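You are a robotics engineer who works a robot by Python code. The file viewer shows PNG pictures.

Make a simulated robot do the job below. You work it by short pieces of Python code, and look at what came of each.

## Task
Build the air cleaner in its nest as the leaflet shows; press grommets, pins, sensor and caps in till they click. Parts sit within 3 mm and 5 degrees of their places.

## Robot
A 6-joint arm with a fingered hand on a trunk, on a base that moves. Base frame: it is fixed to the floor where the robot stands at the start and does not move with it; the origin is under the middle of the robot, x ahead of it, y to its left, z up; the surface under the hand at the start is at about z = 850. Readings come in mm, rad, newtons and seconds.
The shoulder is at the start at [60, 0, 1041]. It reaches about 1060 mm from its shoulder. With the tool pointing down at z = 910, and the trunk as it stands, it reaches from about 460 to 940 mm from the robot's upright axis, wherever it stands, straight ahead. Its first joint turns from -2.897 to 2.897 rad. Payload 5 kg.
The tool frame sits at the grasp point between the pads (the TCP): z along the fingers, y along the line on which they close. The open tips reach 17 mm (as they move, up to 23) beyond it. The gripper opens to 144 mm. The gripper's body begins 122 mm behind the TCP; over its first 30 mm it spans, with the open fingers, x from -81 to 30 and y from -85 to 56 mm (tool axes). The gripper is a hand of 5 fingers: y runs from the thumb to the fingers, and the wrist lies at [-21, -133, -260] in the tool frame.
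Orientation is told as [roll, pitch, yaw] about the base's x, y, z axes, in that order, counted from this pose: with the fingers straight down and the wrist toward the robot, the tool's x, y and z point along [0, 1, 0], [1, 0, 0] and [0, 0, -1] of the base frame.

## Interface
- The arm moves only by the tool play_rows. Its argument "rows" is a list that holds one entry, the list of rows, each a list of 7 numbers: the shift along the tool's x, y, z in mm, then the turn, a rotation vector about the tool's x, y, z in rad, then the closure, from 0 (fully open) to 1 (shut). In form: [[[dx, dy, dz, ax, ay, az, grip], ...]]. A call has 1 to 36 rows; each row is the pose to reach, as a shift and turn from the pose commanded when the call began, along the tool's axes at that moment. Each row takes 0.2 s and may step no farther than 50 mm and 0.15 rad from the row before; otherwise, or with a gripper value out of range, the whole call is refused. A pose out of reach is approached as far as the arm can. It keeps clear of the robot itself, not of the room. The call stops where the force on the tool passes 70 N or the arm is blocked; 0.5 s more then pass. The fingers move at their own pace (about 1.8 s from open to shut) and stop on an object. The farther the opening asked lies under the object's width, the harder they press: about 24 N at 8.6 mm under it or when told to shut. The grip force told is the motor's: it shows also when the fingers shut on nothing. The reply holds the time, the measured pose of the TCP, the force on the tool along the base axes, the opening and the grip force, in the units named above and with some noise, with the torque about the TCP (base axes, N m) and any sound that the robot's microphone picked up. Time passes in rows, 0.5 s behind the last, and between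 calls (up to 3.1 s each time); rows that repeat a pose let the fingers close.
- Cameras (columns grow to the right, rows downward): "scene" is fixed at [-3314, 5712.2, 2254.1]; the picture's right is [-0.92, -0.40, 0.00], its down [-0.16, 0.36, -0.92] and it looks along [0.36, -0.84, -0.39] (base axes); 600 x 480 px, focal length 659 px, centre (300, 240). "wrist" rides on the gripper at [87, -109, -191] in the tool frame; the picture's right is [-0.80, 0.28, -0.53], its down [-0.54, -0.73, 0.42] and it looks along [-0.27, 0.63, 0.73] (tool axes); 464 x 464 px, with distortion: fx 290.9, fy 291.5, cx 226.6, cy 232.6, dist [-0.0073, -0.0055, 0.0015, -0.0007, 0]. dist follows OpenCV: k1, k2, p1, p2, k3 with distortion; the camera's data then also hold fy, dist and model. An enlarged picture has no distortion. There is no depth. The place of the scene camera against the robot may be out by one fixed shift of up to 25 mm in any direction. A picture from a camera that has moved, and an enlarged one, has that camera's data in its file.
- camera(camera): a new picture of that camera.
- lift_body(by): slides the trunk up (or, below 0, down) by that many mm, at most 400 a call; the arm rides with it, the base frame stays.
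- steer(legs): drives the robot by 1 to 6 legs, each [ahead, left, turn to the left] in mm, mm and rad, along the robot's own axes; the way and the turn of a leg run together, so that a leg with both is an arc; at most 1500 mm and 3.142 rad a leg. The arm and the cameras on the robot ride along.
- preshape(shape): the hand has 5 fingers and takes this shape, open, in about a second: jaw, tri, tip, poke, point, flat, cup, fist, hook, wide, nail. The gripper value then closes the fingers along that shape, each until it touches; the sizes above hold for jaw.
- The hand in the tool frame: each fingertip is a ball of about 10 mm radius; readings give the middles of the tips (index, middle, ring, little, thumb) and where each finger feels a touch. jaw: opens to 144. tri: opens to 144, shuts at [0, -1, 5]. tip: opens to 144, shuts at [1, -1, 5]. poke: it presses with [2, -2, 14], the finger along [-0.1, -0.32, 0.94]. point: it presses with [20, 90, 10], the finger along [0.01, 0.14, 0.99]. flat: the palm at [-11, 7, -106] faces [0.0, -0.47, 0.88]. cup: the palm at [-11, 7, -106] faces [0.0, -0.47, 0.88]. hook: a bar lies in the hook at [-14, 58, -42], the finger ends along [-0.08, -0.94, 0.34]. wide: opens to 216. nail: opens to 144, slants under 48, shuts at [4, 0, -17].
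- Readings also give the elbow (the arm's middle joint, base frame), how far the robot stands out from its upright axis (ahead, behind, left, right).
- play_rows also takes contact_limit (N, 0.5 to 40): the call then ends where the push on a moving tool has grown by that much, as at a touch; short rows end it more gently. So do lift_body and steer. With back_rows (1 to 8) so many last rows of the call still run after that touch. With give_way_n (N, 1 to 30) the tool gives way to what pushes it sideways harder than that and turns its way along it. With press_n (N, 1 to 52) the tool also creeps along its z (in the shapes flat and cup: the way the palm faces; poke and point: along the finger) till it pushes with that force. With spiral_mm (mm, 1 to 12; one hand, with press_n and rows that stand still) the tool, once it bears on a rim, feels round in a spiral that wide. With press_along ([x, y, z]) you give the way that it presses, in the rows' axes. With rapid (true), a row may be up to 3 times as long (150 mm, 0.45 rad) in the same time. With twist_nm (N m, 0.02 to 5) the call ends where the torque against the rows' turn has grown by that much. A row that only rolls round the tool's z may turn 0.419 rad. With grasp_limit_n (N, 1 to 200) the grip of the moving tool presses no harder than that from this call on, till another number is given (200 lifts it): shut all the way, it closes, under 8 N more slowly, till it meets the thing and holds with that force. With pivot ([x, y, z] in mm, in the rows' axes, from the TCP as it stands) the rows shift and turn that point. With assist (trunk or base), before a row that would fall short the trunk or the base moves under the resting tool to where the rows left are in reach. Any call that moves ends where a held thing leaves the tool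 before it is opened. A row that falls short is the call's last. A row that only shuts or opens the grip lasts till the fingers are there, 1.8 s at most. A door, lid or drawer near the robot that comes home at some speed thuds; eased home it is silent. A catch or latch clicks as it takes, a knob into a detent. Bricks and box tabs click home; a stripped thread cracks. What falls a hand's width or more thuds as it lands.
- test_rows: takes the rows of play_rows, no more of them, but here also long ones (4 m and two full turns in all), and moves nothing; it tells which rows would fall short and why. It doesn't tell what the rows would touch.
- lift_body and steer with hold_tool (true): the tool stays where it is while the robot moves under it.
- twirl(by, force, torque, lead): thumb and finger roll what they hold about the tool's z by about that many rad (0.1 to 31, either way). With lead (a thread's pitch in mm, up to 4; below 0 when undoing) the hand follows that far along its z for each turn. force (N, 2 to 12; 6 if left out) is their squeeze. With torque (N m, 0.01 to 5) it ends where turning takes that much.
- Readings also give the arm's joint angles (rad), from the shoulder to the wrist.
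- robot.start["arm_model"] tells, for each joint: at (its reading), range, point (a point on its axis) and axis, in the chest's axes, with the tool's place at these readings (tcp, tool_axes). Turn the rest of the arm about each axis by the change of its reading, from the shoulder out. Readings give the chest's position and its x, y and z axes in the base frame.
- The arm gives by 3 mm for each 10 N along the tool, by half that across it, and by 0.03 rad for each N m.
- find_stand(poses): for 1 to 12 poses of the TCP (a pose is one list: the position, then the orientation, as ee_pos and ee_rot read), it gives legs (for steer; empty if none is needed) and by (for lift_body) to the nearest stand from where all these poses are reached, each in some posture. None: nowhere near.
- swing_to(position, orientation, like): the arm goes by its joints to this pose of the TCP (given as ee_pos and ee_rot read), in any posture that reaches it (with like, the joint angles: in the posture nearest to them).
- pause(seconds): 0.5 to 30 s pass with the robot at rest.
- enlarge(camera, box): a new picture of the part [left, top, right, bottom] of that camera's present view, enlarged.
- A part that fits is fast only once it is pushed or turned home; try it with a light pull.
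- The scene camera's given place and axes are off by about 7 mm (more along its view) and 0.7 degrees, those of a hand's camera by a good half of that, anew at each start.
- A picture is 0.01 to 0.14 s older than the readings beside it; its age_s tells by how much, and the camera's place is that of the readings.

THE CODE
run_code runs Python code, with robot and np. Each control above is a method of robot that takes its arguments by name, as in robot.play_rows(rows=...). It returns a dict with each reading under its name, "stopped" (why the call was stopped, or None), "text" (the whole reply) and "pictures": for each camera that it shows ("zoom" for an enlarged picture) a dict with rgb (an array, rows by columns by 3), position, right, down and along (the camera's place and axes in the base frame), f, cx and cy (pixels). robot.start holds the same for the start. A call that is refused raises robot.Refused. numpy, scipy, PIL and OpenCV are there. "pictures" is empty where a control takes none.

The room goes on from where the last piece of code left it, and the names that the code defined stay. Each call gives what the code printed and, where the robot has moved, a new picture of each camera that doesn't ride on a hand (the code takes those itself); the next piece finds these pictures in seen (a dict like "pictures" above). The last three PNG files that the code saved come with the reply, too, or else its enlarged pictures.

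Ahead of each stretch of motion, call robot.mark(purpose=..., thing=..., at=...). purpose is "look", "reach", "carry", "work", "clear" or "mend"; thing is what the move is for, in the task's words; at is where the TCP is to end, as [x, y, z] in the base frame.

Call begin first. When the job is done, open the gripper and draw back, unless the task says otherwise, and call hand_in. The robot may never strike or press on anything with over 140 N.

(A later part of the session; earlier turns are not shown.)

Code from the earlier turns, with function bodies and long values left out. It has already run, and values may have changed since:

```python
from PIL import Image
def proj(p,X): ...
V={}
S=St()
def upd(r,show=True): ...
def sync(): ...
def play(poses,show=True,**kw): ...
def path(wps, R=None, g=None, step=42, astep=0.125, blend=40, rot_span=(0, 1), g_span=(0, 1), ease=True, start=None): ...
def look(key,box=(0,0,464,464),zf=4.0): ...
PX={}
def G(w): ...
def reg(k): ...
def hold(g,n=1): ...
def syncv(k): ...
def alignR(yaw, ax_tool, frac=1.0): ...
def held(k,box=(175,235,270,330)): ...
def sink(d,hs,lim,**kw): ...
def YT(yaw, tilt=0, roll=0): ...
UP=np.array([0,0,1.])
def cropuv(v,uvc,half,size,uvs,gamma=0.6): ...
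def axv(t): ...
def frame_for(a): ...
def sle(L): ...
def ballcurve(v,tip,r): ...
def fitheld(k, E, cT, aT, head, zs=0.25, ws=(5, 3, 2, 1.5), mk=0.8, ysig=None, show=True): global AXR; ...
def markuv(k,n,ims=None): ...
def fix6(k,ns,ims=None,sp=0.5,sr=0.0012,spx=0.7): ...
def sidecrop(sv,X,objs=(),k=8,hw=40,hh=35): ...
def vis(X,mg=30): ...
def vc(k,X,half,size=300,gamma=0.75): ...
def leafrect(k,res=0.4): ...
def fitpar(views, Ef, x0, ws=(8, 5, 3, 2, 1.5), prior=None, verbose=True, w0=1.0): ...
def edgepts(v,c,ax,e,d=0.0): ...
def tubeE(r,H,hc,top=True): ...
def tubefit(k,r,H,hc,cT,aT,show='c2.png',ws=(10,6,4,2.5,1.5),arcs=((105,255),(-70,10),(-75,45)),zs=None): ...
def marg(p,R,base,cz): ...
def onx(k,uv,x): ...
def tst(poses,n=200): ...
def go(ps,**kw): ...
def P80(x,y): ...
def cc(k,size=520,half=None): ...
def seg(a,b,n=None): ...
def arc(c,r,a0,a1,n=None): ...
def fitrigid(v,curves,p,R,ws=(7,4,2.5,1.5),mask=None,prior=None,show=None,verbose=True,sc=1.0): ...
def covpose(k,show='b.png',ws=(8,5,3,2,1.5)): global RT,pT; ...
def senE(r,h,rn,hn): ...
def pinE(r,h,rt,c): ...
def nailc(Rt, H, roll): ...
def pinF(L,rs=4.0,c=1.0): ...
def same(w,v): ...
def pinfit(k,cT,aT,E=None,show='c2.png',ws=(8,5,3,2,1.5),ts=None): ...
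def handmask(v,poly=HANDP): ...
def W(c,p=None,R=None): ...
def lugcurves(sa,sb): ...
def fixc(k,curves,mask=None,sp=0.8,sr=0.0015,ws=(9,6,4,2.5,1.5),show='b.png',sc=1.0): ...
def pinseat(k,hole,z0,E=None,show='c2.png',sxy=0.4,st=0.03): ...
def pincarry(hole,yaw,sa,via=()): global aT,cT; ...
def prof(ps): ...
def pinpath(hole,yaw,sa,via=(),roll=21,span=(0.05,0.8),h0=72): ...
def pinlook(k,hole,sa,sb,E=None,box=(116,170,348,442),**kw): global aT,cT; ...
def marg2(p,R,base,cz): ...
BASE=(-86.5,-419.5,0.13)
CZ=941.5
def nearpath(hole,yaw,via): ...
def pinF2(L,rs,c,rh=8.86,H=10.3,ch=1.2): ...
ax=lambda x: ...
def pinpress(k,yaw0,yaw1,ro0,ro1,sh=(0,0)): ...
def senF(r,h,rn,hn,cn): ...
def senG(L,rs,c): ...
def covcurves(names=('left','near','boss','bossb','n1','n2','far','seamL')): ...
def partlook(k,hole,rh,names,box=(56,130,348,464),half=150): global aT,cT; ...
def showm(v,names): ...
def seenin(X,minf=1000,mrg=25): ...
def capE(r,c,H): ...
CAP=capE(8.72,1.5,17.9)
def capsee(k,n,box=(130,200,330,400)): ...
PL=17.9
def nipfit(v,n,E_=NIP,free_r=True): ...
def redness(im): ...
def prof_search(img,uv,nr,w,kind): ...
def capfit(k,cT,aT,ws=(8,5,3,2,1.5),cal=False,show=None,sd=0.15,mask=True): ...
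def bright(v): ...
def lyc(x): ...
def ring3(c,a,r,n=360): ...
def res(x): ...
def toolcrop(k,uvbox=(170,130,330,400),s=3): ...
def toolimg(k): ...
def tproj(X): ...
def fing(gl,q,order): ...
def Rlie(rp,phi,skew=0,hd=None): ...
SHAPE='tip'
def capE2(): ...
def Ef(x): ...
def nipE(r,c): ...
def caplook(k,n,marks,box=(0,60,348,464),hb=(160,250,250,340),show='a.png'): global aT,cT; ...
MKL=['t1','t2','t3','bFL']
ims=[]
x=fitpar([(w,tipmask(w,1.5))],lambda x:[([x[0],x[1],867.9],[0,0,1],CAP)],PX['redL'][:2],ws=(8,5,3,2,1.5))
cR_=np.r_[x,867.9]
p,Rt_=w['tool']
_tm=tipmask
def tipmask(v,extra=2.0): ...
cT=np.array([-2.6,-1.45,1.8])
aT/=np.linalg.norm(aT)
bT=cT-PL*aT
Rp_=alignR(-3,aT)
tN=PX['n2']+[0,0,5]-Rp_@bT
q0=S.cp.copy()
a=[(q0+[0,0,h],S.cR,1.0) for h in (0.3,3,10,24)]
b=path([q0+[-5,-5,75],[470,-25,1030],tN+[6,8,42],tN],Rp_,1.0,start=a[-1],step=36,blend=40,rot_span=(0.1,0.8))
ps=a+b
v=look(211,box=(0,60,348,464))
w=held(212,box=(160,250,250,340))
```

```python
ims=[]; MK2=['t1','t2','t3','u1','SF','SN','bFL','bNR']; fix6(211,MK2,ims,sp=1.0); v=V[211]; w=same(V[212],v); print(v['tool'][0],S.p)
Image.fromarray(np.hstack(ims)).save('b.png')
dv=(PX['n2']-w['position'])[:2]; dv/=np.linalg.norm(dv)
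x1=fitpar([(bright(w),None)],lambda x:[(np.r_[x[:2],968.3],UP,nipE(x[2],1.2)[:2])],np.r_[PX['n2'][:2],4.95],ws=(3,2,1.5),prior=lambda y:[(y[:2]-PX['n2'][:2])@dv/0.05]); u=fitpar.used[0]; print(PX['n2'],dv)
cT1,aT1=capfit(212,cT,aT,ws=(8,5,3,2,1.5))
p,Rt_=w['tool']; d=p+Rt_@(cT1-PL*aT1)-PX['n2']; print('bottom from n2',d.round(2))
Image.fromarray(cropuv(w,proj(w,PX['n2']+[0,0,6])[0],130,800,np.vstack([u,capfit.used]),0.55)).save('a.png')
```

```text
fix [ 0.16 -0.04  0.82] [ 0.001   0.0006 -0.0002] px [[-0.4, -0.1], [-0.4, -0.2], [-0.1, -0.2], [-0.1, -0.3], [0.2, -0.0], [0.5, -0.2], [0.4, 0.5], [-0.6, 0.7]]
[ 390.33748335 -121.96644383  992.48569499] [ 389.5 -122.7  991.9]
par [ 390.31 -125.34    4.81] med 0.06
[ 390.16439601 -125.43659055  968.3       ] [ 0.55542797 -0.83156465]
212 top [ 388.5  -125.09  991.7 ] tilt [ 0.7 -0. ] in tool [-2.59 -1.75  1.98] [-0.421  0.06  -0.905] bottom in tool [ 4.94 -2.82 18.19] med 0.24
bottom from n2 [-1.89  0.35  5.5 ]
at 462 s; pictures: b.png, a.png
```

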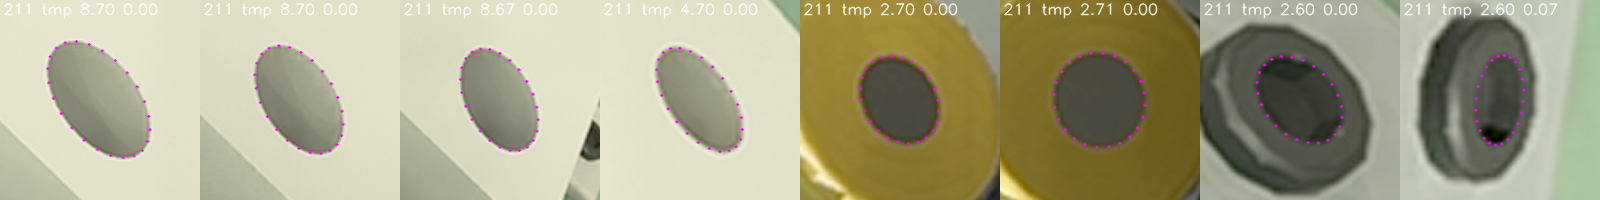

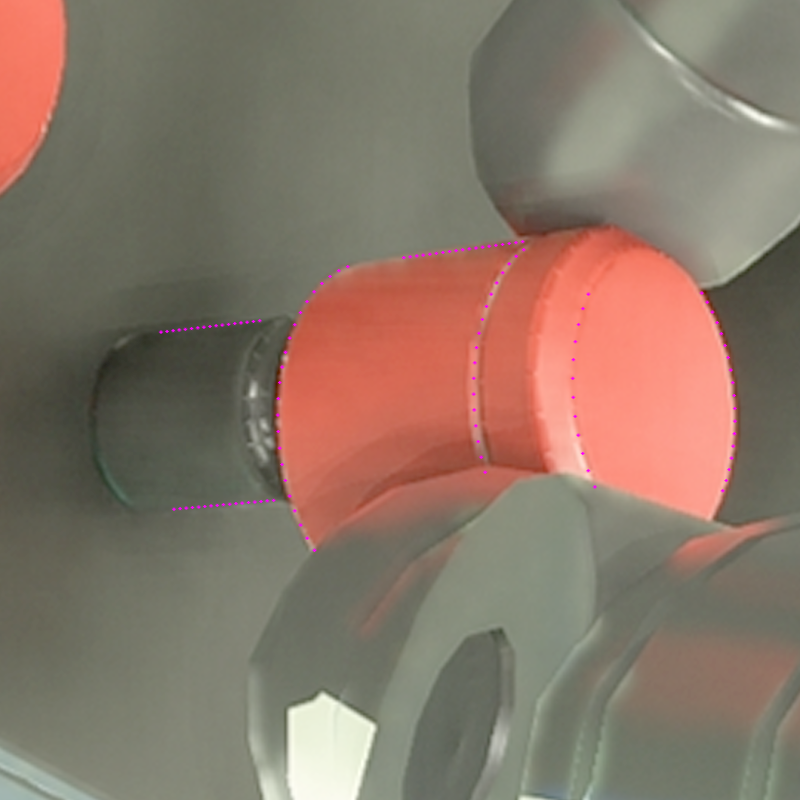

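```python
cT,aT=cT1,aT1; pm=S.p.copy()
robot.mark(purpose='carry',thing='red cap',at=(S.p+[1.8,0,-16.3]).round(1).tolist())
r=sink(np.array([-1.7,0.15,0]),(0.8,2.2,3.6,4.8,5.8,6.8,8,9.5,11,12.5,14,15.2,16.2,17),2.5); print(S.p-pm)
MK2=['t1','t2','t3','u1','SF','SN','bFL']
d=caplook(213,'n2',MK2)
```

```text
ee_pos: [391.8, -122.7, 976.6] | ee_rot: [-0.436, -0.048, -0.037] | wrist_force: [-0.7, -0.2, 1.9] | width: 15.7 | gripper_force: 2.6 | fingertips: [[1.3, 15.5, 5.7], [-11.6, -4.3, -76.2], [-35.7, -7.8, -86.9], [-51.9, -9.9, -95.5], [0.0, -19.8, 3.8]] | touch: [[1.1, 6.8, 5.3], -, -, -, [-1.8, -10.9, 4.9]] | joint angles: [-0.813, 0.082, 0.0, 1.766, -1.293, 1.555, 0.623] | joints allow a turn about the tool's z of: [1.222, -2.618]
sank [ -1.61  -0.17 -15.22]
[  2.3   0.  -15.3]
fix [0.65 0.16 0.24] [0.0001 0.0003 0.0006] px [[-0.3, -0.1], [-0.4, 0.0], [0.0, 0.1], [0.0, -0.3], [0.1, -0.1], [0.1, -0.0], [0.3, 0.3]]
214 top [ 390.35 -125.82  975.9 ] tilt [-0.6 -0.6] in tool [-2.83 -1.67  1.82] [-0.431  0.038 -0.902] bottom in tool [ 4.88 -2.35 17.96] med 0.24
bottom from nipple top [  0.38  -0.2  -10.29]
at 465 s; pictures: scene, a.png
```

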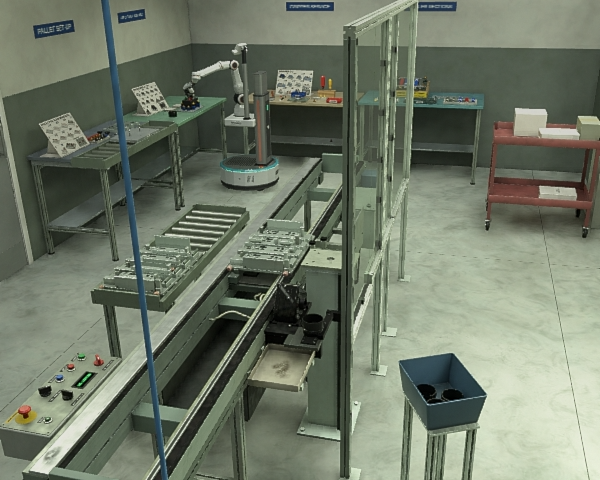

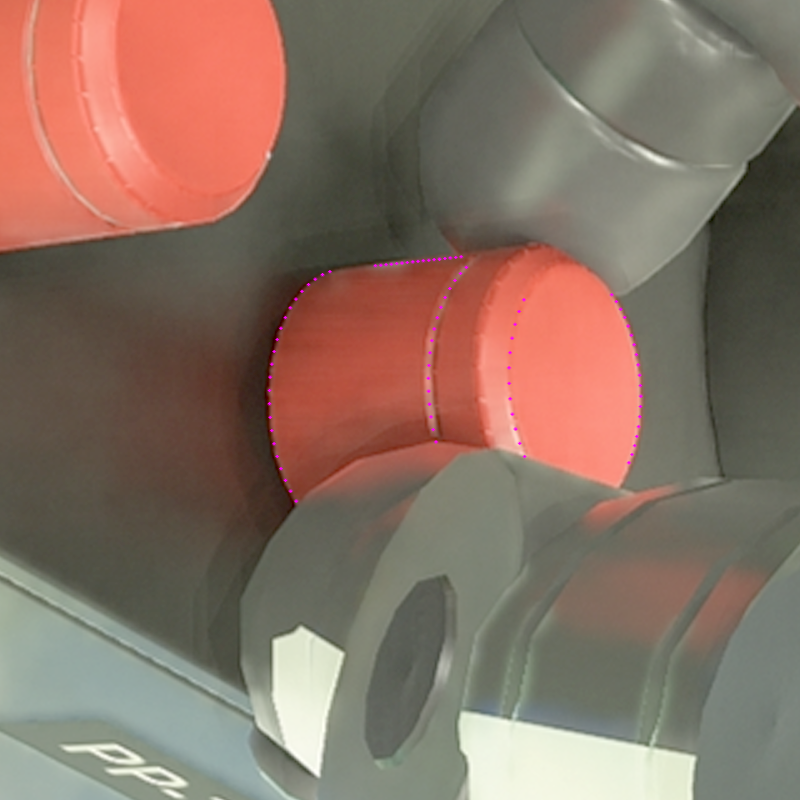

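```python
fK=np.array([-0.1,-0.32,0.94]); fK/=np.linalg.norm(fK); cK=np.array([2,-2,14.]); RK=alignR(8,-fK)
top2=np.r_[PX['n2'][:2],975.8]; top1=np.r_[PX['n1'][:2],975.8]
tK=top2-RK@cK; print(tK,marg2(tK,RK,BASE,CZ),marg2(top1-RK@cK,RK,BASE,CZ))
robot.mark(purpose='clear',thing='red cap',at=(tK+[0,0,18]).round(1).tolist())
r=play(hold(G(32),2)); syncv(213); q0=S.cp.copy()
assert S.r['width']>29
a=[(q0+[0,0,h],S.cR,G(32)) for h in (5,16)]
b=path([q0+[0,0,32],tK+[0,0,20]],RK,G(32),start=a[-1],blend=8,rot_span=(0.25,1),ease=True)
ps=a+b; print(np.array([p for p,_,_ in ps]).round(0))
r=go(ps)
robot.mark(purpose='reach',thing='red cap',at=tK.round(1).tolist())
r=upd(robot.preshape(shape='poke')); S.g=0.0
v=look(215,box=(0,60,348,464)); reg(215)
Image.fromarray((255*(v['rgb']/255.)**0.7).astype(np.uint8)).resize((870,1010)).save('a.png')
```

```text
[ 388.10428762 -129.18534264  989.42728187] 0.2 0.34
ee_pos: [391.7, -122.8, 975.0] | ee_rot: [-0.436, -0.047, -0.037] | wrist_force: [-0.1, -0.4, 0.4] | mean force: [0.05, 0.38, 0.61] | width: 32.0 | gripper_force: 0.0 | fingertips: [[-0.4, 26.5, 5.5], [-12.0, -5.0, -66.4], [-35.8, -9.1, -80.4], [-52.3, -10.4, -88.6], [0.4, -26.9, 3.5]] | joint angles: [-0.815, 0.084, 0.0, 1.768, -1.293, 1.555, 0.627] | joints allow a turn about the tool's z of: [1.222, -2.618] | heard: snap
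[[ 392. -123.  981.]
 [ 392. -123.  992.]
 [ 392. -123.  999.]
 [ 392. -123. 1002.]
 [ 392. -123. 1005.]
 [ 392. -123. 1007.]
 [ 391. -125. 1009.]
 [ 389. -127. 1009.]
 [ 388. -129. 1009.]
 [ 388. -129. 1009.]]
ee_pos: [387.6, -129.0, 1009.5] | ee_rot: [0.112, -0.33, 0.119] | wrist_force: [-0.6, -0.8, 0.1] | width: 32.0 | gripper_force: 0.0 | fingertips: [[-0.4, 26.5, 5.5], [-12.0, -5.0, -66.4], [-35.4, -10.3, -78.7], [-52.4, -12.4, -88.1], [0.4, -26.9, 3.5]] | joint angles: [-0.637, -0.421, 0.0, 2.262, -1.063, 0.675, 1.077] | joints allow a turn about the tool's z of: [3.316, -0.175]
10 rows; off [-0.5  0.2  0.1]
ee_pos: [387.4, -129.1, 1009.6] | ee_rot: [0.11, -0.329, 0.121] | wrist_force: [-0.1, -0.5, 0.3] | width: 0.0 | gripper_force: 0.1 | fingertips: [[2.3, 6.5, 5.7], [-12.9, -4.9, -60.5], [-35.0, -10.1, -74.1], [-56.4, -13.0, -79.8], [14.2, -0.5, -56.6]] | joint angles: [-0.639, -0.421, 0.0, 2.262, -1.066, 0.679, 1.077]
at 471 s; pictures: scene, a.png
```

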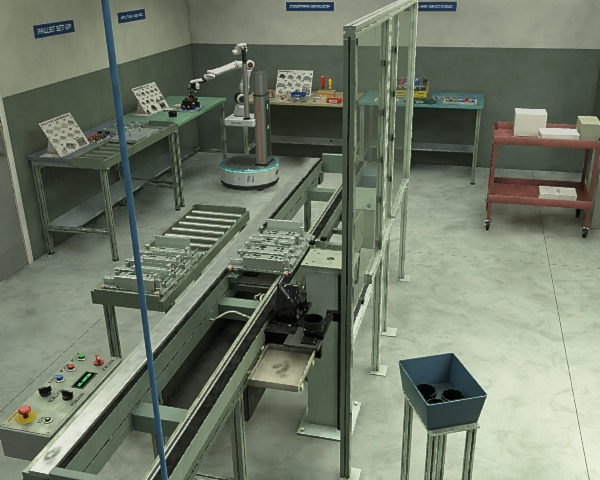

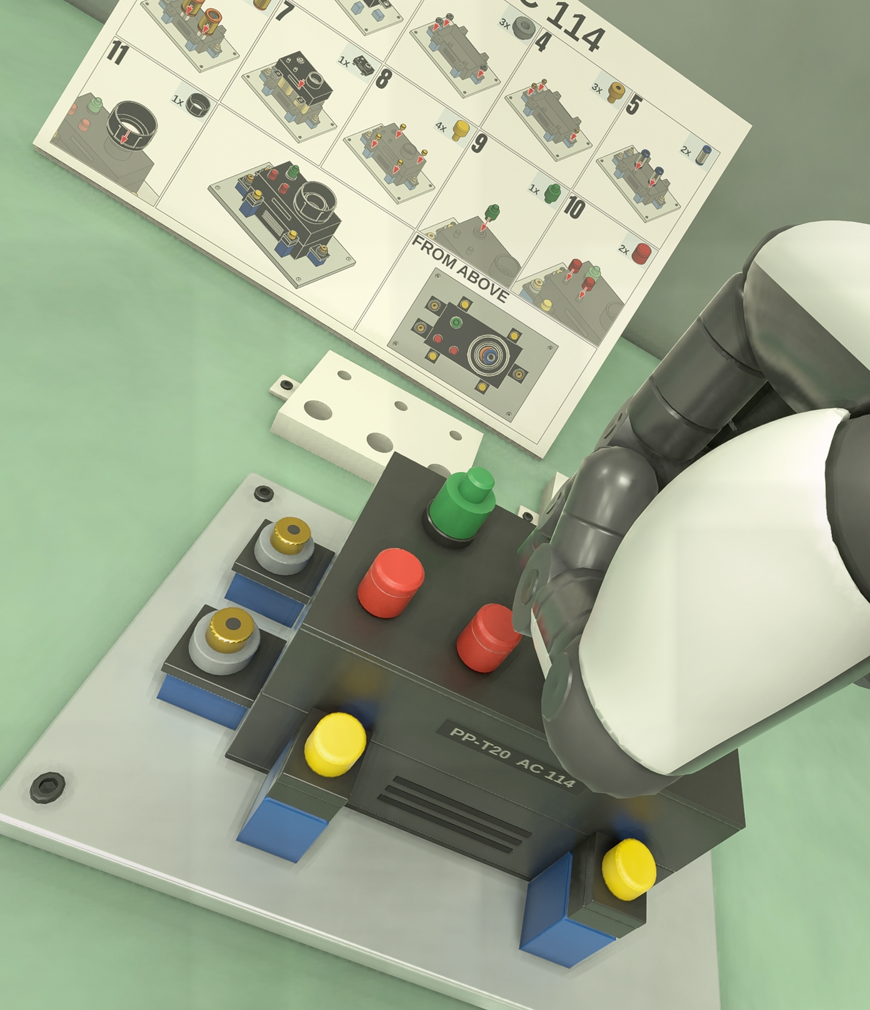

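```python
ims=[]; fix6(215,['t1','t2','u1','SF','SN','bFL','bNL'],ims,sp=1.0); v=V[215]; print(v['tool'][0],S.p)
w=same(held(216,box=(130,260,230,345)),v)
_tm2=tipmask
def capseat(k,n,z0,hide=None,sxy=0.25):
    w=V[k]; E_=[('C',7.22,0,130,230,20),('C',8.72,-17.9,-80,80,30),('L',8.72,-6.5,-15,-1),('L',8.72,-6.5,-15,1)]
    x=fitpar([(w,hide)],lambda x:[(x[:3],UP,E_)],np.r_[PX[n][:2],z0],ws=(10,6,4,2,1.5),prior=lambda y:(y[:2]-PX[n][:2])/0.02,verbose=False)
    y=fitpar([(w,hide)],lambda x:[(x[:3],UP,E_)],x,ws=(6,4,2,1.5),prior=lambda y:[(y[2]-x[2])/0.02],verbose=False)
    print(n,'top z if centred',x[2].round(2),'sideways',(y[:2]-PX[n][:2]).round(2)); return fitpar.used[0]
u1=capseat(216,'n1',975.5); u2=capseat(216,'n2',974.5,hide=lambda uv:uv[:,0]>proj(w,top2)[0][0]+15)
Image.fromarray(cropuv(w,np.array([232,200.]),232,1000,np.vstack([u1,u2]),0.6)).save('a.png')
print(S.r['fingertips'])
```

```text
fix [ 0.76  0.24 -2.6 ] [-0.0001 -0.0004  0.0003] px [[-0.5, 0.2], [0.1, 0.6], [-0.6, -0.5], [-0.1, 0.6], [-0.9, 1.3], [1.9, -1.9], [0.6, -0.8]]
[ 388.15791759 -128.88628748 1007.06754634] [ 387.4 -129.1 1009.6]
n1 top z if centred 975.88 sideways [-0.03  0.02]
n2 top z if centred 976.0 sideways [-0.02  0.31]
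[[2.3, 6.5, 5.7], [-12.9, -4.9, -60.5], [-35.0, -10.1, -74.1], [-56.4, -13.0, -79.8], [14.2, -0.5, -56.6]]
at 471 s; pictures: a.png
```

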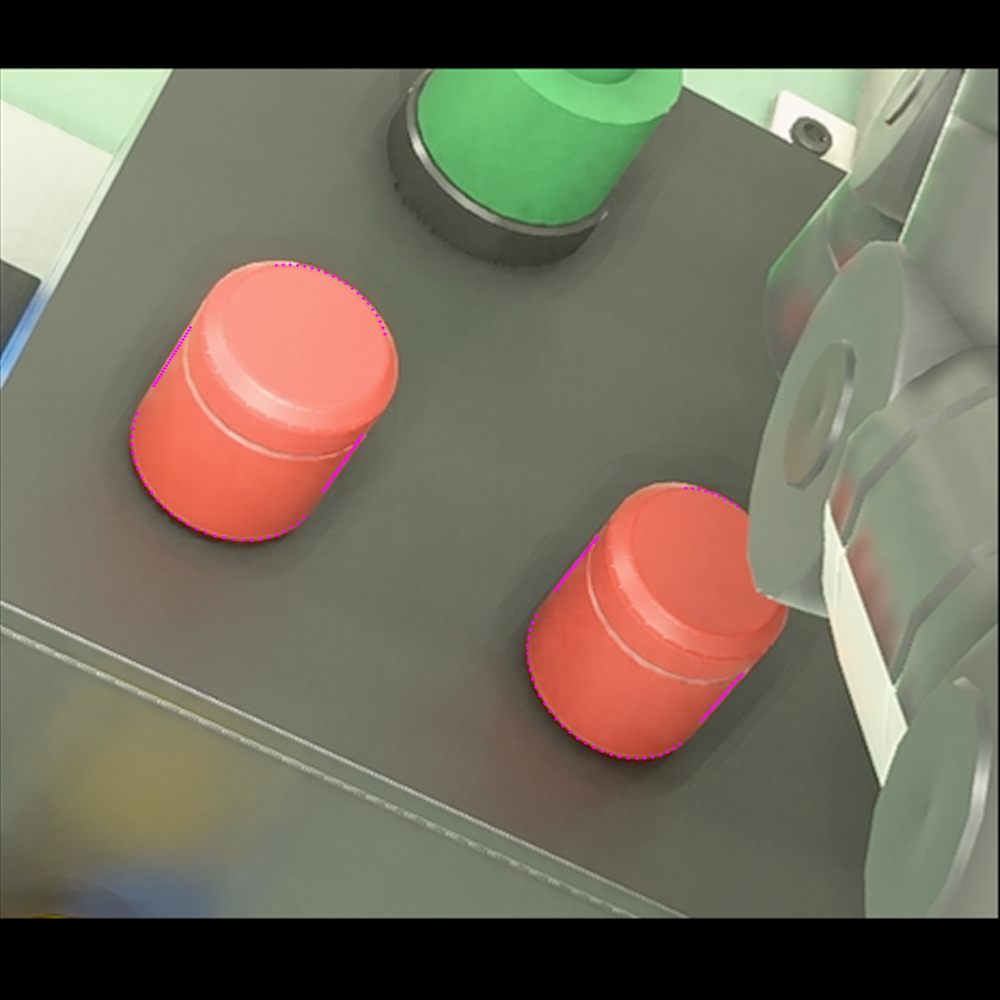

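```python
ims=[]; fix6(215,['t1','t2','u1','SF','SN','bNL'],ims,sp=1.0); print(V[215]['tool'][0]); Image.fromarray(np.hstack(ims)).save('b.png')
cK=np.array([1.8,1.0,14.]); tK=top1-RK@cK; syncv(215); S.cp=(S.cp+S.p)/2; q0=S.cp.copy()
robot.mark(purpose='reach',thing='red cap',at=tK.round(1).tolist())
ps=path([tK+[0,-6,19],tK+[0,0,7]],RK,0.0,blend=10,step=25); r=go(ps,contact_limit=4)
v=look(217,box=(0,60,348,464)); reg(217); fix6(217,['t1','t2','u1','SF','SN','bNL'],None,sp=1.0); w=same(held(218,box=(160,240,260,340)),v)
p,Rt_=w['tool']; B_=p+Rt_@np.array(S.r['fingertips'][0]); print('ball from cap top',(B_-top1).round(2),'doc point',(p+Rt_@[2,-2,14]-top1).round(2))
Image.fromarray(cropuv(w,np.array([232,232.]),232,800,proj(w,np.array([B_,p+Rt_@[2,-2,14],top1])),0.6)).save('a.png')
```

```text
fix [ 0.76  0.25 -2.7 ] [-0.0001 -0.0003  0.0004] px [[-0.3, 0.0], [0.3, 0.4], [-0.4, -0.6], [0.0, 0.4], [-0.7, 1.0], [0.7, -1.1]]
[ 388.16530597 -128.87813152 1006.9727917 ]
ee_pos: [381.9, -89.4, 994.9] | ee_rot: [0.108, -0.328, 0.119] | wrist_force: [0.0, -0.5, 0.4] | width: 0.0 | gripper_force: 0.2 | fingertips: [[3.2, 0.8, 4.4], [-13.4, -5.4, -66.5], [-34.8, -10.2, -78.1], [-53.1, -11.8, -86.9], [9.1, -3.8, -59.5]] | joint angles: [-0.738, -0.332, 0.0, 2.225, -1.194, 0.735, 1.232] | joints allow a turn about the tool's z of: [3.316, -0.349]
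4 rows; off [-1.  -0.1 -0.6]
fix [0.02 0.42 0.3 ] [-0.0001  0.0009  0.0013] px [[-0.3, 0.2], [-0.3, 0.3], [-0.4, -0.3], [0.3, -0.2], [0.3, -0.7], [0.1, 0.5]]
ball from cap top [-3.94  0.06 16.07] doc point [-3.47 -0.03  6.01]
at 474 s; pictures: scene, b.png, a.png
```

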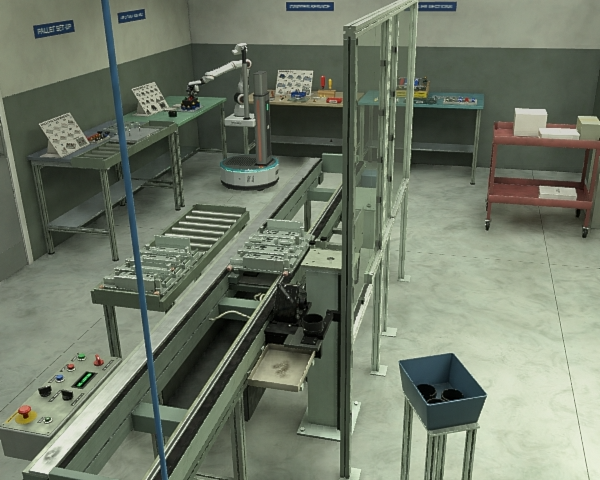

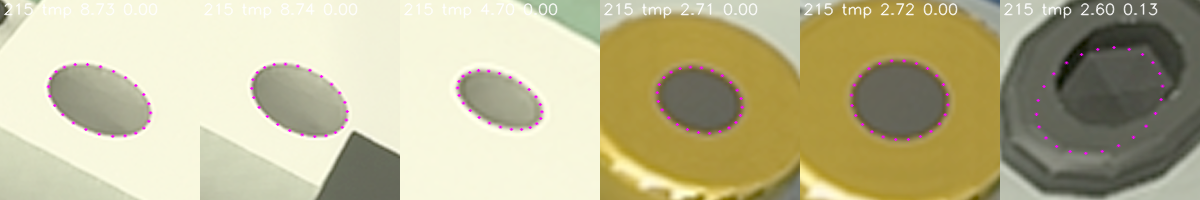

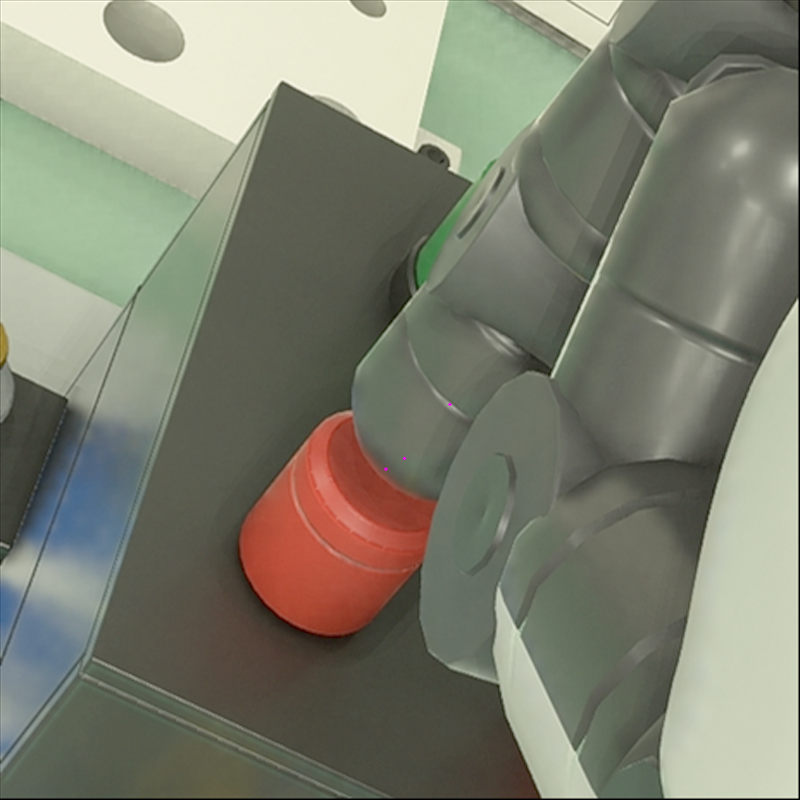

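```python
capseat(218,'n1',975.5,hide=lambda uv:np.linalg.norm(uv-proj(V[218],top1+[0,0,10])[0],axis=1)<62)
robot.mark(purpose='work',thing='red cap',at=(S.p+[3.5,0,-7]).round(1).tolist())
q0=S.cp.copy(); pm=S.p.copy()
r=play([(q0+[3.4*min(1,(i+1)/2),0,-h],S.cR,0.0) for i,h in enumerate((1.2,3,5,6.5,8,9.5,11,12.5,14,15.5,17))],contact_limit=16); print(S.p-pm)
v=look(219,box=(0,60,348,464)); reg(219); fix6(219,['t1','t2','u1','SF','SN','bNL'],None,sp=1.0); w=same(held(220,box=(160,240,260,340)),v)
u=capseat(220,'n1',975.5,hide=lambda uv:np.linalg.norm(uv-proj(w,top1+[0,0,8])[0],axis=1)<62)
Image.fromarray(cropuv(w,np.array([232,232.]),232,800,u,0.6)).save('a.png')
```

```text
n1 top z if centred 975.69 sideways [-0.18 -0.44]
ee_pos: [386.0, -88.4, 987.1] | ee_rot: [0.113, -0.337, 0.119] | wrist_force: [2.0, -0.8, 14.3] | width: 0.0 | gripper_force: 0.0 | fingertips: [[2.8, 1.8, 5.2], [-13.4, -5.4, -66.5], [-34.8, -10.2, -78.1], [-53.1, -11.8, -86.9], [9.1, -3.8, -59.5]] | touch: [[1.9, 3.5, 11.8], -, -, -, -] | joint angles: [-0.731, -0.319, 0.0, 2.244, -1.236, 0.702, 1.297] | joints allow a turn about the tool's z of: [3.316, -0.349] | heard: snap
[ 4.1  1.  -7.8]
fix [-0.36 -0.52  0.28] [-0.0003  0.0012  0.0011] px [[-0.2, 0.3], [-0.3, 0.5], [-0.4, -0.2], [0.3, -0.2], [0.3, -1.0], [-0.0, 0.6]]
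n1 top z if centred 974.71 sideways [0.01 0.09]
at 476 s; pictures: scene, a.png
```

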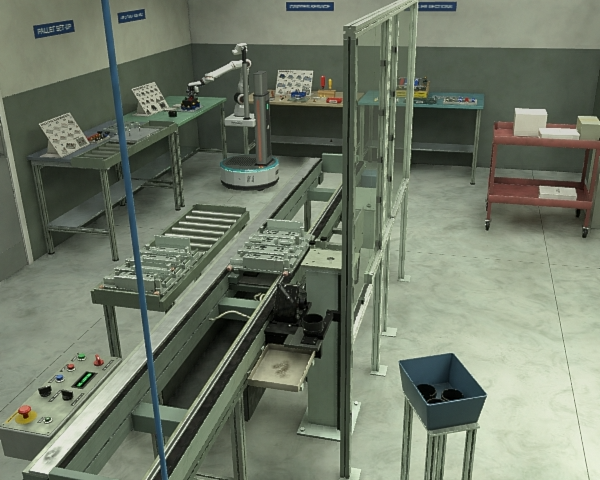

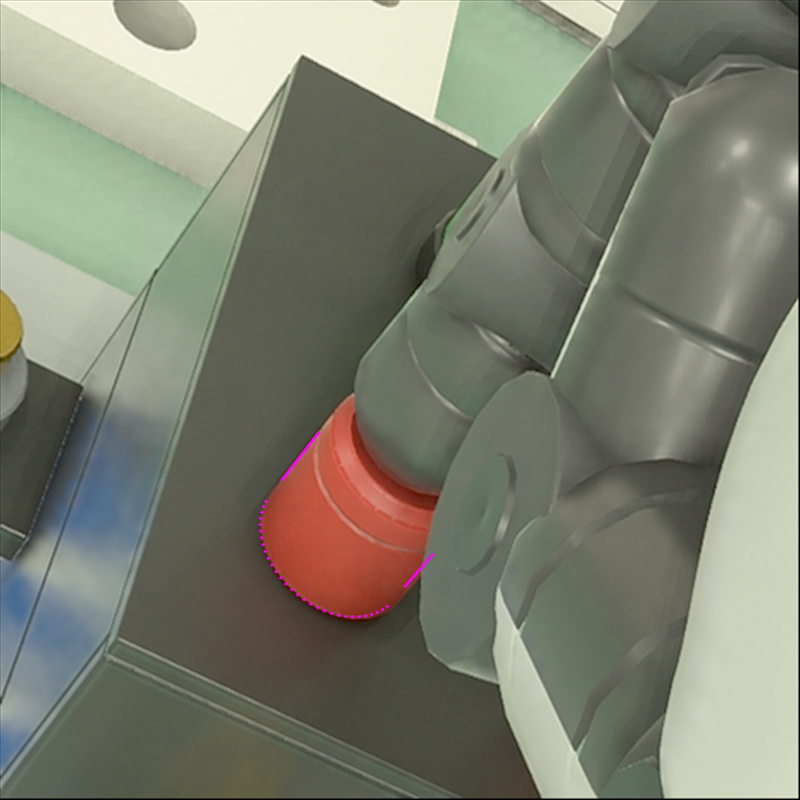

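```python
p,Rt_=V[220]['tool']; print('ball from cap',(p+Rt_@np.array(S.r['fingertips'][0])-top1).round(2), S.cp, S.p)
q0=S.cp.copy(); dn=np.r_[(PX['n2']-PX['n1'])[:2],0]; pm=S.p.copy()
robot.mark(purpose='reach',thing='red cap',at=(S.p+dn).round(1).tolist())
ps=[(q0+[0,0,8],S.cR,0.0),(q0+[0,0,19],S.cR,0.0),(q0+dn*0.2+[0,0,25],S.cR,0.0),(q0+dn*0.6+[0,0,26],S.cR,0.0),(q0+dn*0.93+[0,0,23],S.cR,0.0),(q0+dn+[0,0,17],S.cR,0.0)]
r=go(ps)
v=look(221,box=(0,60,348,464)); reg(221); fix6(221,['t1','t2','u1','SF','SN'],None,sp=1.0); w=same(held(222,box=(130,230,250,340)),v)
p,Rt_=w['tool']; bd=p+Rt_@np.array(S.r['fingertips'][0])-top2; print('ball from cap 2',bd.round(2))
u1=capseat(222,'n1',975); u2=capseat(222,'n2',975.5,hide=lambda uv:np.linalg.norm(uv-proj(w,top2+[0,0,12])[0],axis=1)<52)
Image.fromarray(cropuv(w,np.array([232,212.]),232,900,np.vstack([u1,u2]),0.6)).save('a.png')
```

```text
ball from cap [ 0.99 -0.06  6.52] [386.  -88.4 987.1] [386.  -88.4 987.1]
ee_pos: [389.3, -128.8, 996.4] | ee_rot: [0.11, -0.327, 0.122] | wrist_force: [-1.0, 0.0, 0.6] | width: 0.0 | gripper_force: 0.0 | fingertips: [[2.7, 0.5, 3.7], [-13.4, -5.4, -66.5], [-34.8, -10.2, -78.1], [-53.1, -11.8, -86.9], [7.7, -2.7, -59.4]] | joint angles: [-0.637, -0.408, 0.0, 2.283, -1.096, 0.653, 1.127] | joints allow a turn about the tool's z of: [3.316, -0.175]
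6 rows; off [ 1.  -0.4 -7.7]
fix [-0.1   0.83 -0.36] [0.0001 0.0006 0.0003] px [[-0.2, 0.3], [0.1, 0.5], [-0.4, -0.4], [0.4, -0.1], [-0.1, -0.2]]
ball from cap 2 [ 0.23  0.17 16.69]
n1 top z if centred 974.77 sideways [-0.04  0.04]
n2 top z if centred 975.84 sideways [-0.08 -0.18]
at 478 s; pictures: scene, a.png
```

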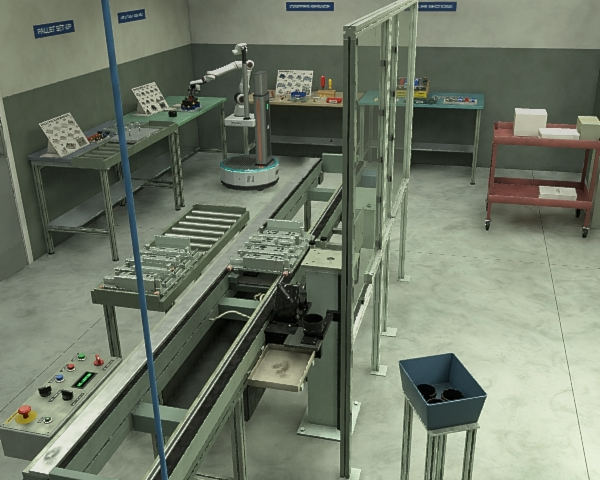

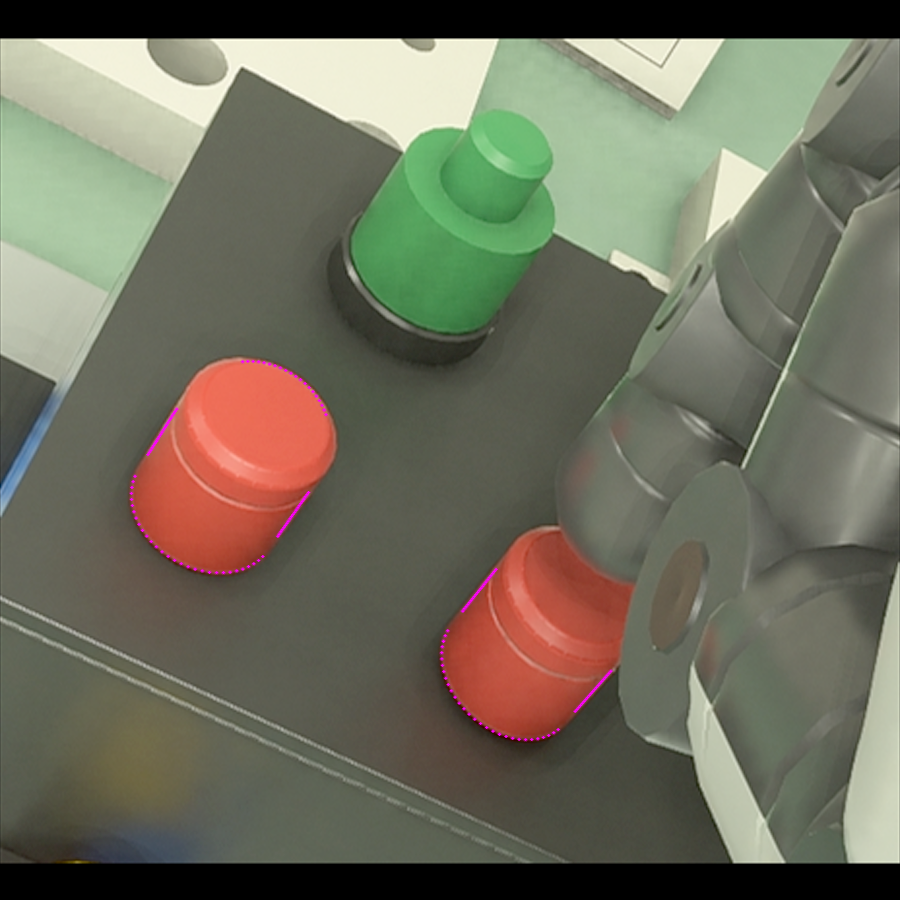

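```python
robot.mark(purpose='work',thing='red cap',at=(S.p+[0,0,-9.3]).round(1).tolist())
sync(); q0=S.cp.copy(); pm=S.p.copy()
r=play([(q0+[-0.3,0,-h],S.cR,0.0) for h in (2,4.5,6.5,8,9.5,11,12.5,14,15.5,17,18.5)],contact_limit=16); print(S.p-pm)
v=look(223,box=(0,60,348,464)); reg(223); fix6(223,['t1','t2','u1','SF','SN'],None,sp=1.0); w=same(held(224,box=(130,230,250,340)),v)
u1=capseat(224,'n1',975); u2=capseat(224,'n2',975,hide=lambda uv:np.linalg.norm(uv-proj(w,top2+[0,0,7])[0],axis=1)<50)
Image.fromarray(cropuv(w,np.array([232,212.]),232,900,np.vstack([u1,u2]),0.6)).save('a.png')
```

```text
ee_pos: [389.4, -128.6, 990.2] | ee_rot: [0.11, -0.334, 0.12] | wrist_force: [-0.1, -0.7, 2.1] | width: 0.0 | gripper_force: 0.1 | fingertips: [[3.5, -0.7, 3.8], [-13.4, -5.4, -66.5], [-34.8, -10.2, -78.1], [-53.1, -11.8, -86.9], [7.7, -2.7, -59.4]] | touch: [[-2.9, 1.4, 13.8], -, -, -, -] | joint angles: [-0.637, -0.405, 0.0, 2.3, -1.127, 0.637, 1.171] | joints allow a turn about the tool's z of: [3.316, -0.175] | stopped in row 11: the force on the tool changed by as much as was asked; the commanded pose now lies on the row's line, as far along as the tool got
[ 0.1  0.2 -6.2]
fix [ 0.13  0.1  -0.98] [-0.0001  0.0011  0.001 ] px [[-0.5, 0.4], [-0.1, 0.6], [-0.6, -0.4], [0.6, -0.1], [0.1, -0.2]]
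n1 top z if centred 974.68 sideways [-0.02  0.13]
n2 top z if centred 975.73 sideways [0.02 0.08]
at 481 s; pictures: scene, a.png
```

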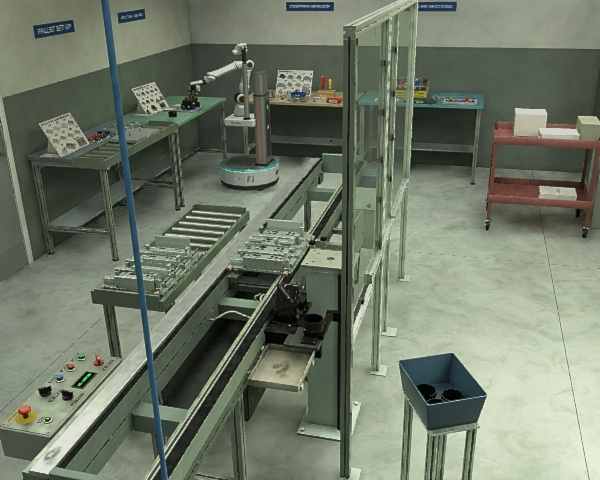

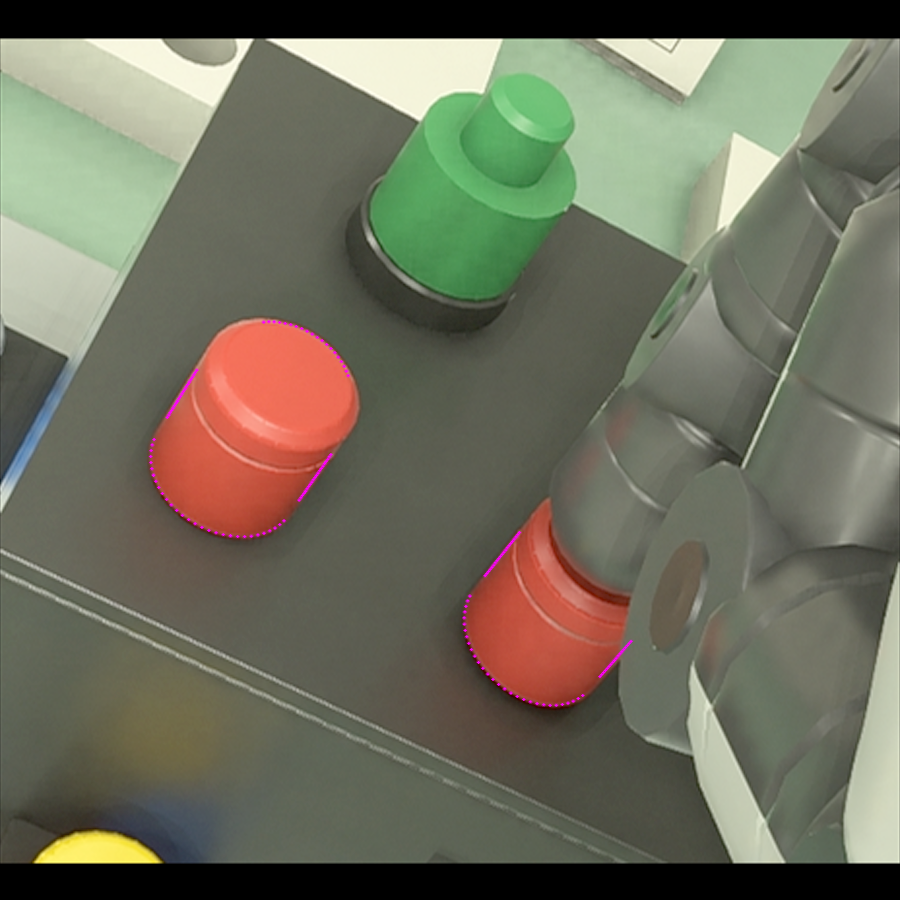

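```python
robot.mark(purpose='work',thing='red cap',at=(S.p+[0.7,2,0]).round(1).tolist())
q0=S.cp.copy(); pm=S.p.copy()
r=play([(q0+[0.4,1.2,-1.2],S.cR,0.0),(q0+[1.1,3.0,-1.6],S.cR,0.0),(q0+[1.3,3.5,-1.6],S.cR,0.0),(q0+[1.3,3.5,-1.6],S.cR,0.0),(q0+[1.3,3.5,-1.6],S.cR,0.0)],contact_limit=8); print(S.p-pm)
v=look(225,box=(0,60,348,464)); reg(225); fix6(225,['t1','t2','u1','SF','SN'],None,sp=1.0); w=same(held(226,box=(130,230,250,340)),v)
u1=capseat(226,'n1',975); u2=capseat(226,'n2',975.7,hide=lambda uv:np.linalg.norm(uv-proj(w,top2+[0,0,7])[0],axis=1)<50)
ims=[]
for k in (224,226):
    ww=V[k]; pts_=np.vstack([edgepts(ww,top2-[0,0,0.07],UP*1.0,e) for e in [('C',8.72,-17.9,-80,80,20),('L',8.72,-2,-15,-1),('C',8.72,-5.38,-75,75,20),('C',8.72,-1.5,-95,75,20)]])
    ims.append(cropuv(ww,proj(ww,top2-[0,0,8])[0],70,600,proj(ww,pts_),0.7))
Image.fromarray(np.hstack(ims)).save('a.png')
```

```text
ee_pos: [388.6, -125.5, 988.9] | ee_rot: [0.107, -0.329, 0.122] | wrist_force: [1.2, -0.1, 4.3] | mean force: [0.73, -1.22, 5.05] | width: 0.0 | gripper_force: 0.0 | fingertips: [[2.9, -3.5, 3.0], [-13.4, -5.4, -66.5], [-34.8, -10.2, -78.1], [-53.1, -11.8, -86.9], [7.7, -2.7, -59.4]] | touch: [[-0.9, -0.9, 13.1], -, -, -, -] | joint angles: [-0.642, -0.393, 0.0, 2.288, -1.126, 0.644, 1.168] | joints allow a turn about the tool's z of: [3.316, -0.175]
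[-0.8  3.1 -1.3]
fix [ 1.14 -0.32 -0.73] [0.     0.0014 0.0015] px [[-0.8, 0.3], [-0.4, 0.7], [-0.8, -0.4], [1.1, -0.0], [0.4, -0.3]]
n1 top z if centred 974.55 sideways [-0.05  0.49]
n2 top z if centred 975.62 sideways [0.1 0.5]
at 482 s; pictures: scene, a.png
```

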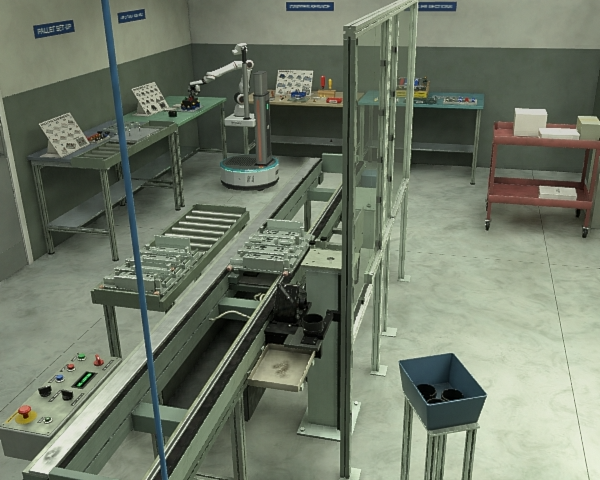

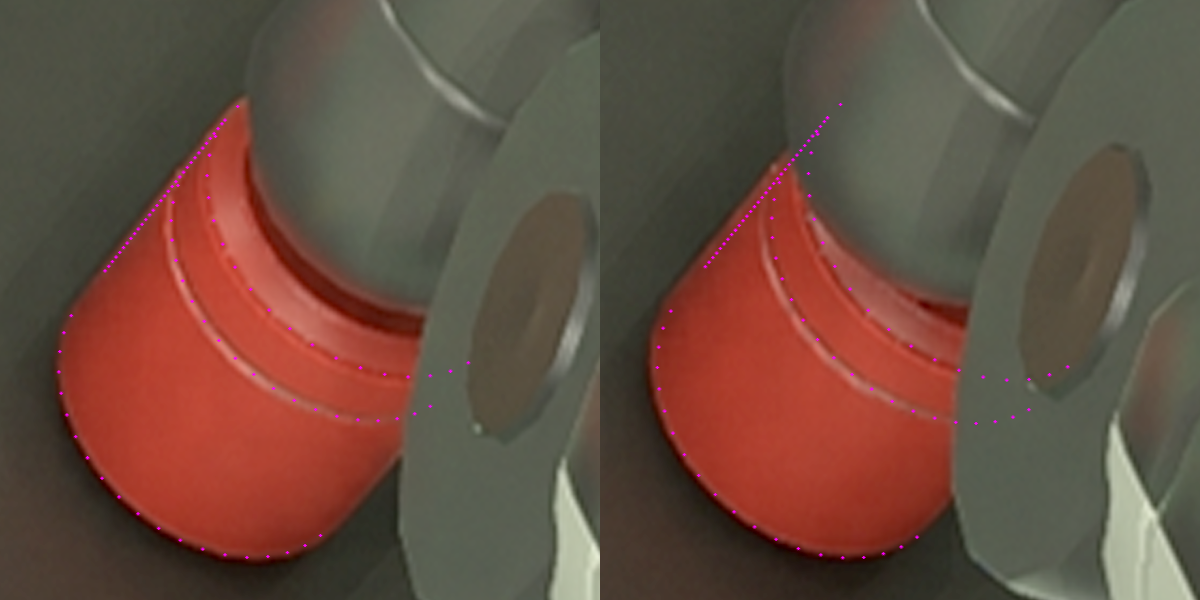

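```python
R3=YT(-8,-3,6); c3=np.array([0.0,1.5,5.0]); t3_=top2+[0,0,-4.0]-R3@c3; print(t3_,marg2(t3_,R3,BASE,CZ))
robot.mark(purpose='reach',thing='red cap',at=t3_.round(1).tolist())
sync(); q0=S.cp.copy()
a=[(q0+[0,0,8],S.cR,0.0)]
ps=a+path([q0+[0,0,22],t3_+[0,0,42]],R3,0.0,start=a[-1],blend=8,rot_span=(0.15,1)); r=go(ps)
r=upd(robot.preshape(shape='tri')); S.g=0.0; sync(); q0=S.cp.copy(); q1=t3_+[0,0,19]
ps=[(q0+(q1-q0)*f_,R3,G(max(25,144-16*(i+1)))) for i,f_ in enumerate((0,0,0.03,0.1,0.25,0.45,0.7,0.92,1.0))]
r=go(ps,contact_limit=4)
v=look(227,box=(0,60,348,464)); reg(227); fix6(227,['t1','t2','u1','SF','SN'],None,sp=1.0); print(v['tool'][0]-q1)
Image.fromarray((255*(v['rgb']/255.)**0.7).astype(np.uint8)).resize((870,1010)).save('a.png')
```

```text
[ 388.49339249 -124.68297755  976.68772081] 0.65
ee_pos: [389.7, -125.3, 1015.6] | ee_rot: [-0.107, -0.051, -0.134] | wrist_force: [0.0, -0.1, -0.2] | width: 0.0 | gripper_force: 0.2 | fingertips: [[3.9, -1.6, 4.2], [-13.4, -5.4, -66.5], [-34.8, -10.2, -78.1], [-53.1, -11.8, -86.9], [8.3, -5.1, -57.9]] | joint angles: [-0.721, -0.103, 0.0, 1.831, -1.073, 1.368, 0.768] | joints allow a turn about the tool's z of: [1.396, -2.618]
7 rows; off [ 1.2 -0.6 -3.1]
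ee_pos: [389.8, -125.4, 1015.4] | ee_rot: [-0.107, -0.051, -0.13] | wrist_force: [0.3, 0.8, 0.8] | width: 131.8 | gripper_force: 0.0 | fingertips: [[8.6, 75.8, 7.0], [-14.6, 72.1, 6.5], [-34.8, -10.2, -78.1], [-52.6, -11.5, -86.7], [1.1, -76.8, 5.1]] | joint angles: [-0.721, -0.103, 0.0, 1.833, -1.073, 1.367, 0.768]
ee_pos: [387.4, -124.2, 995.8] | ee_rot: [-0.109, -0.05, -0.142] | wrist_force: [-0.1, 0.5, 0.7] | width: 28.2 | gripper_force: 1.7 | fingertips: [[11.9, 22.6, 6.1], [-11.8, 22.6, 4.4], [-36.1, -10.4, -79.2], [-50.9, -11.2, -88.2], [-0.3, -25.9, 4.2]] | joint angles: [-0.726, -0.096, 0.0, 1.874, -1.079, 1.332, 0.827] | joints allow a turn about the tool's z of: [1.571, -2.793]
9 rows; off [-1.1  0.5  0.1]
fix [0.91 0.12 0.26] [0.0004 0.0005 0.0015] px [[-0.4, 0.0], [-0.4, 0.3], [-0.4, -0.3], [0.8, -0.0], [0.2, -0.1]]
[0.33114127 0.30187834 0.18452479]
at 489 s; pictures: scene, a.png
```

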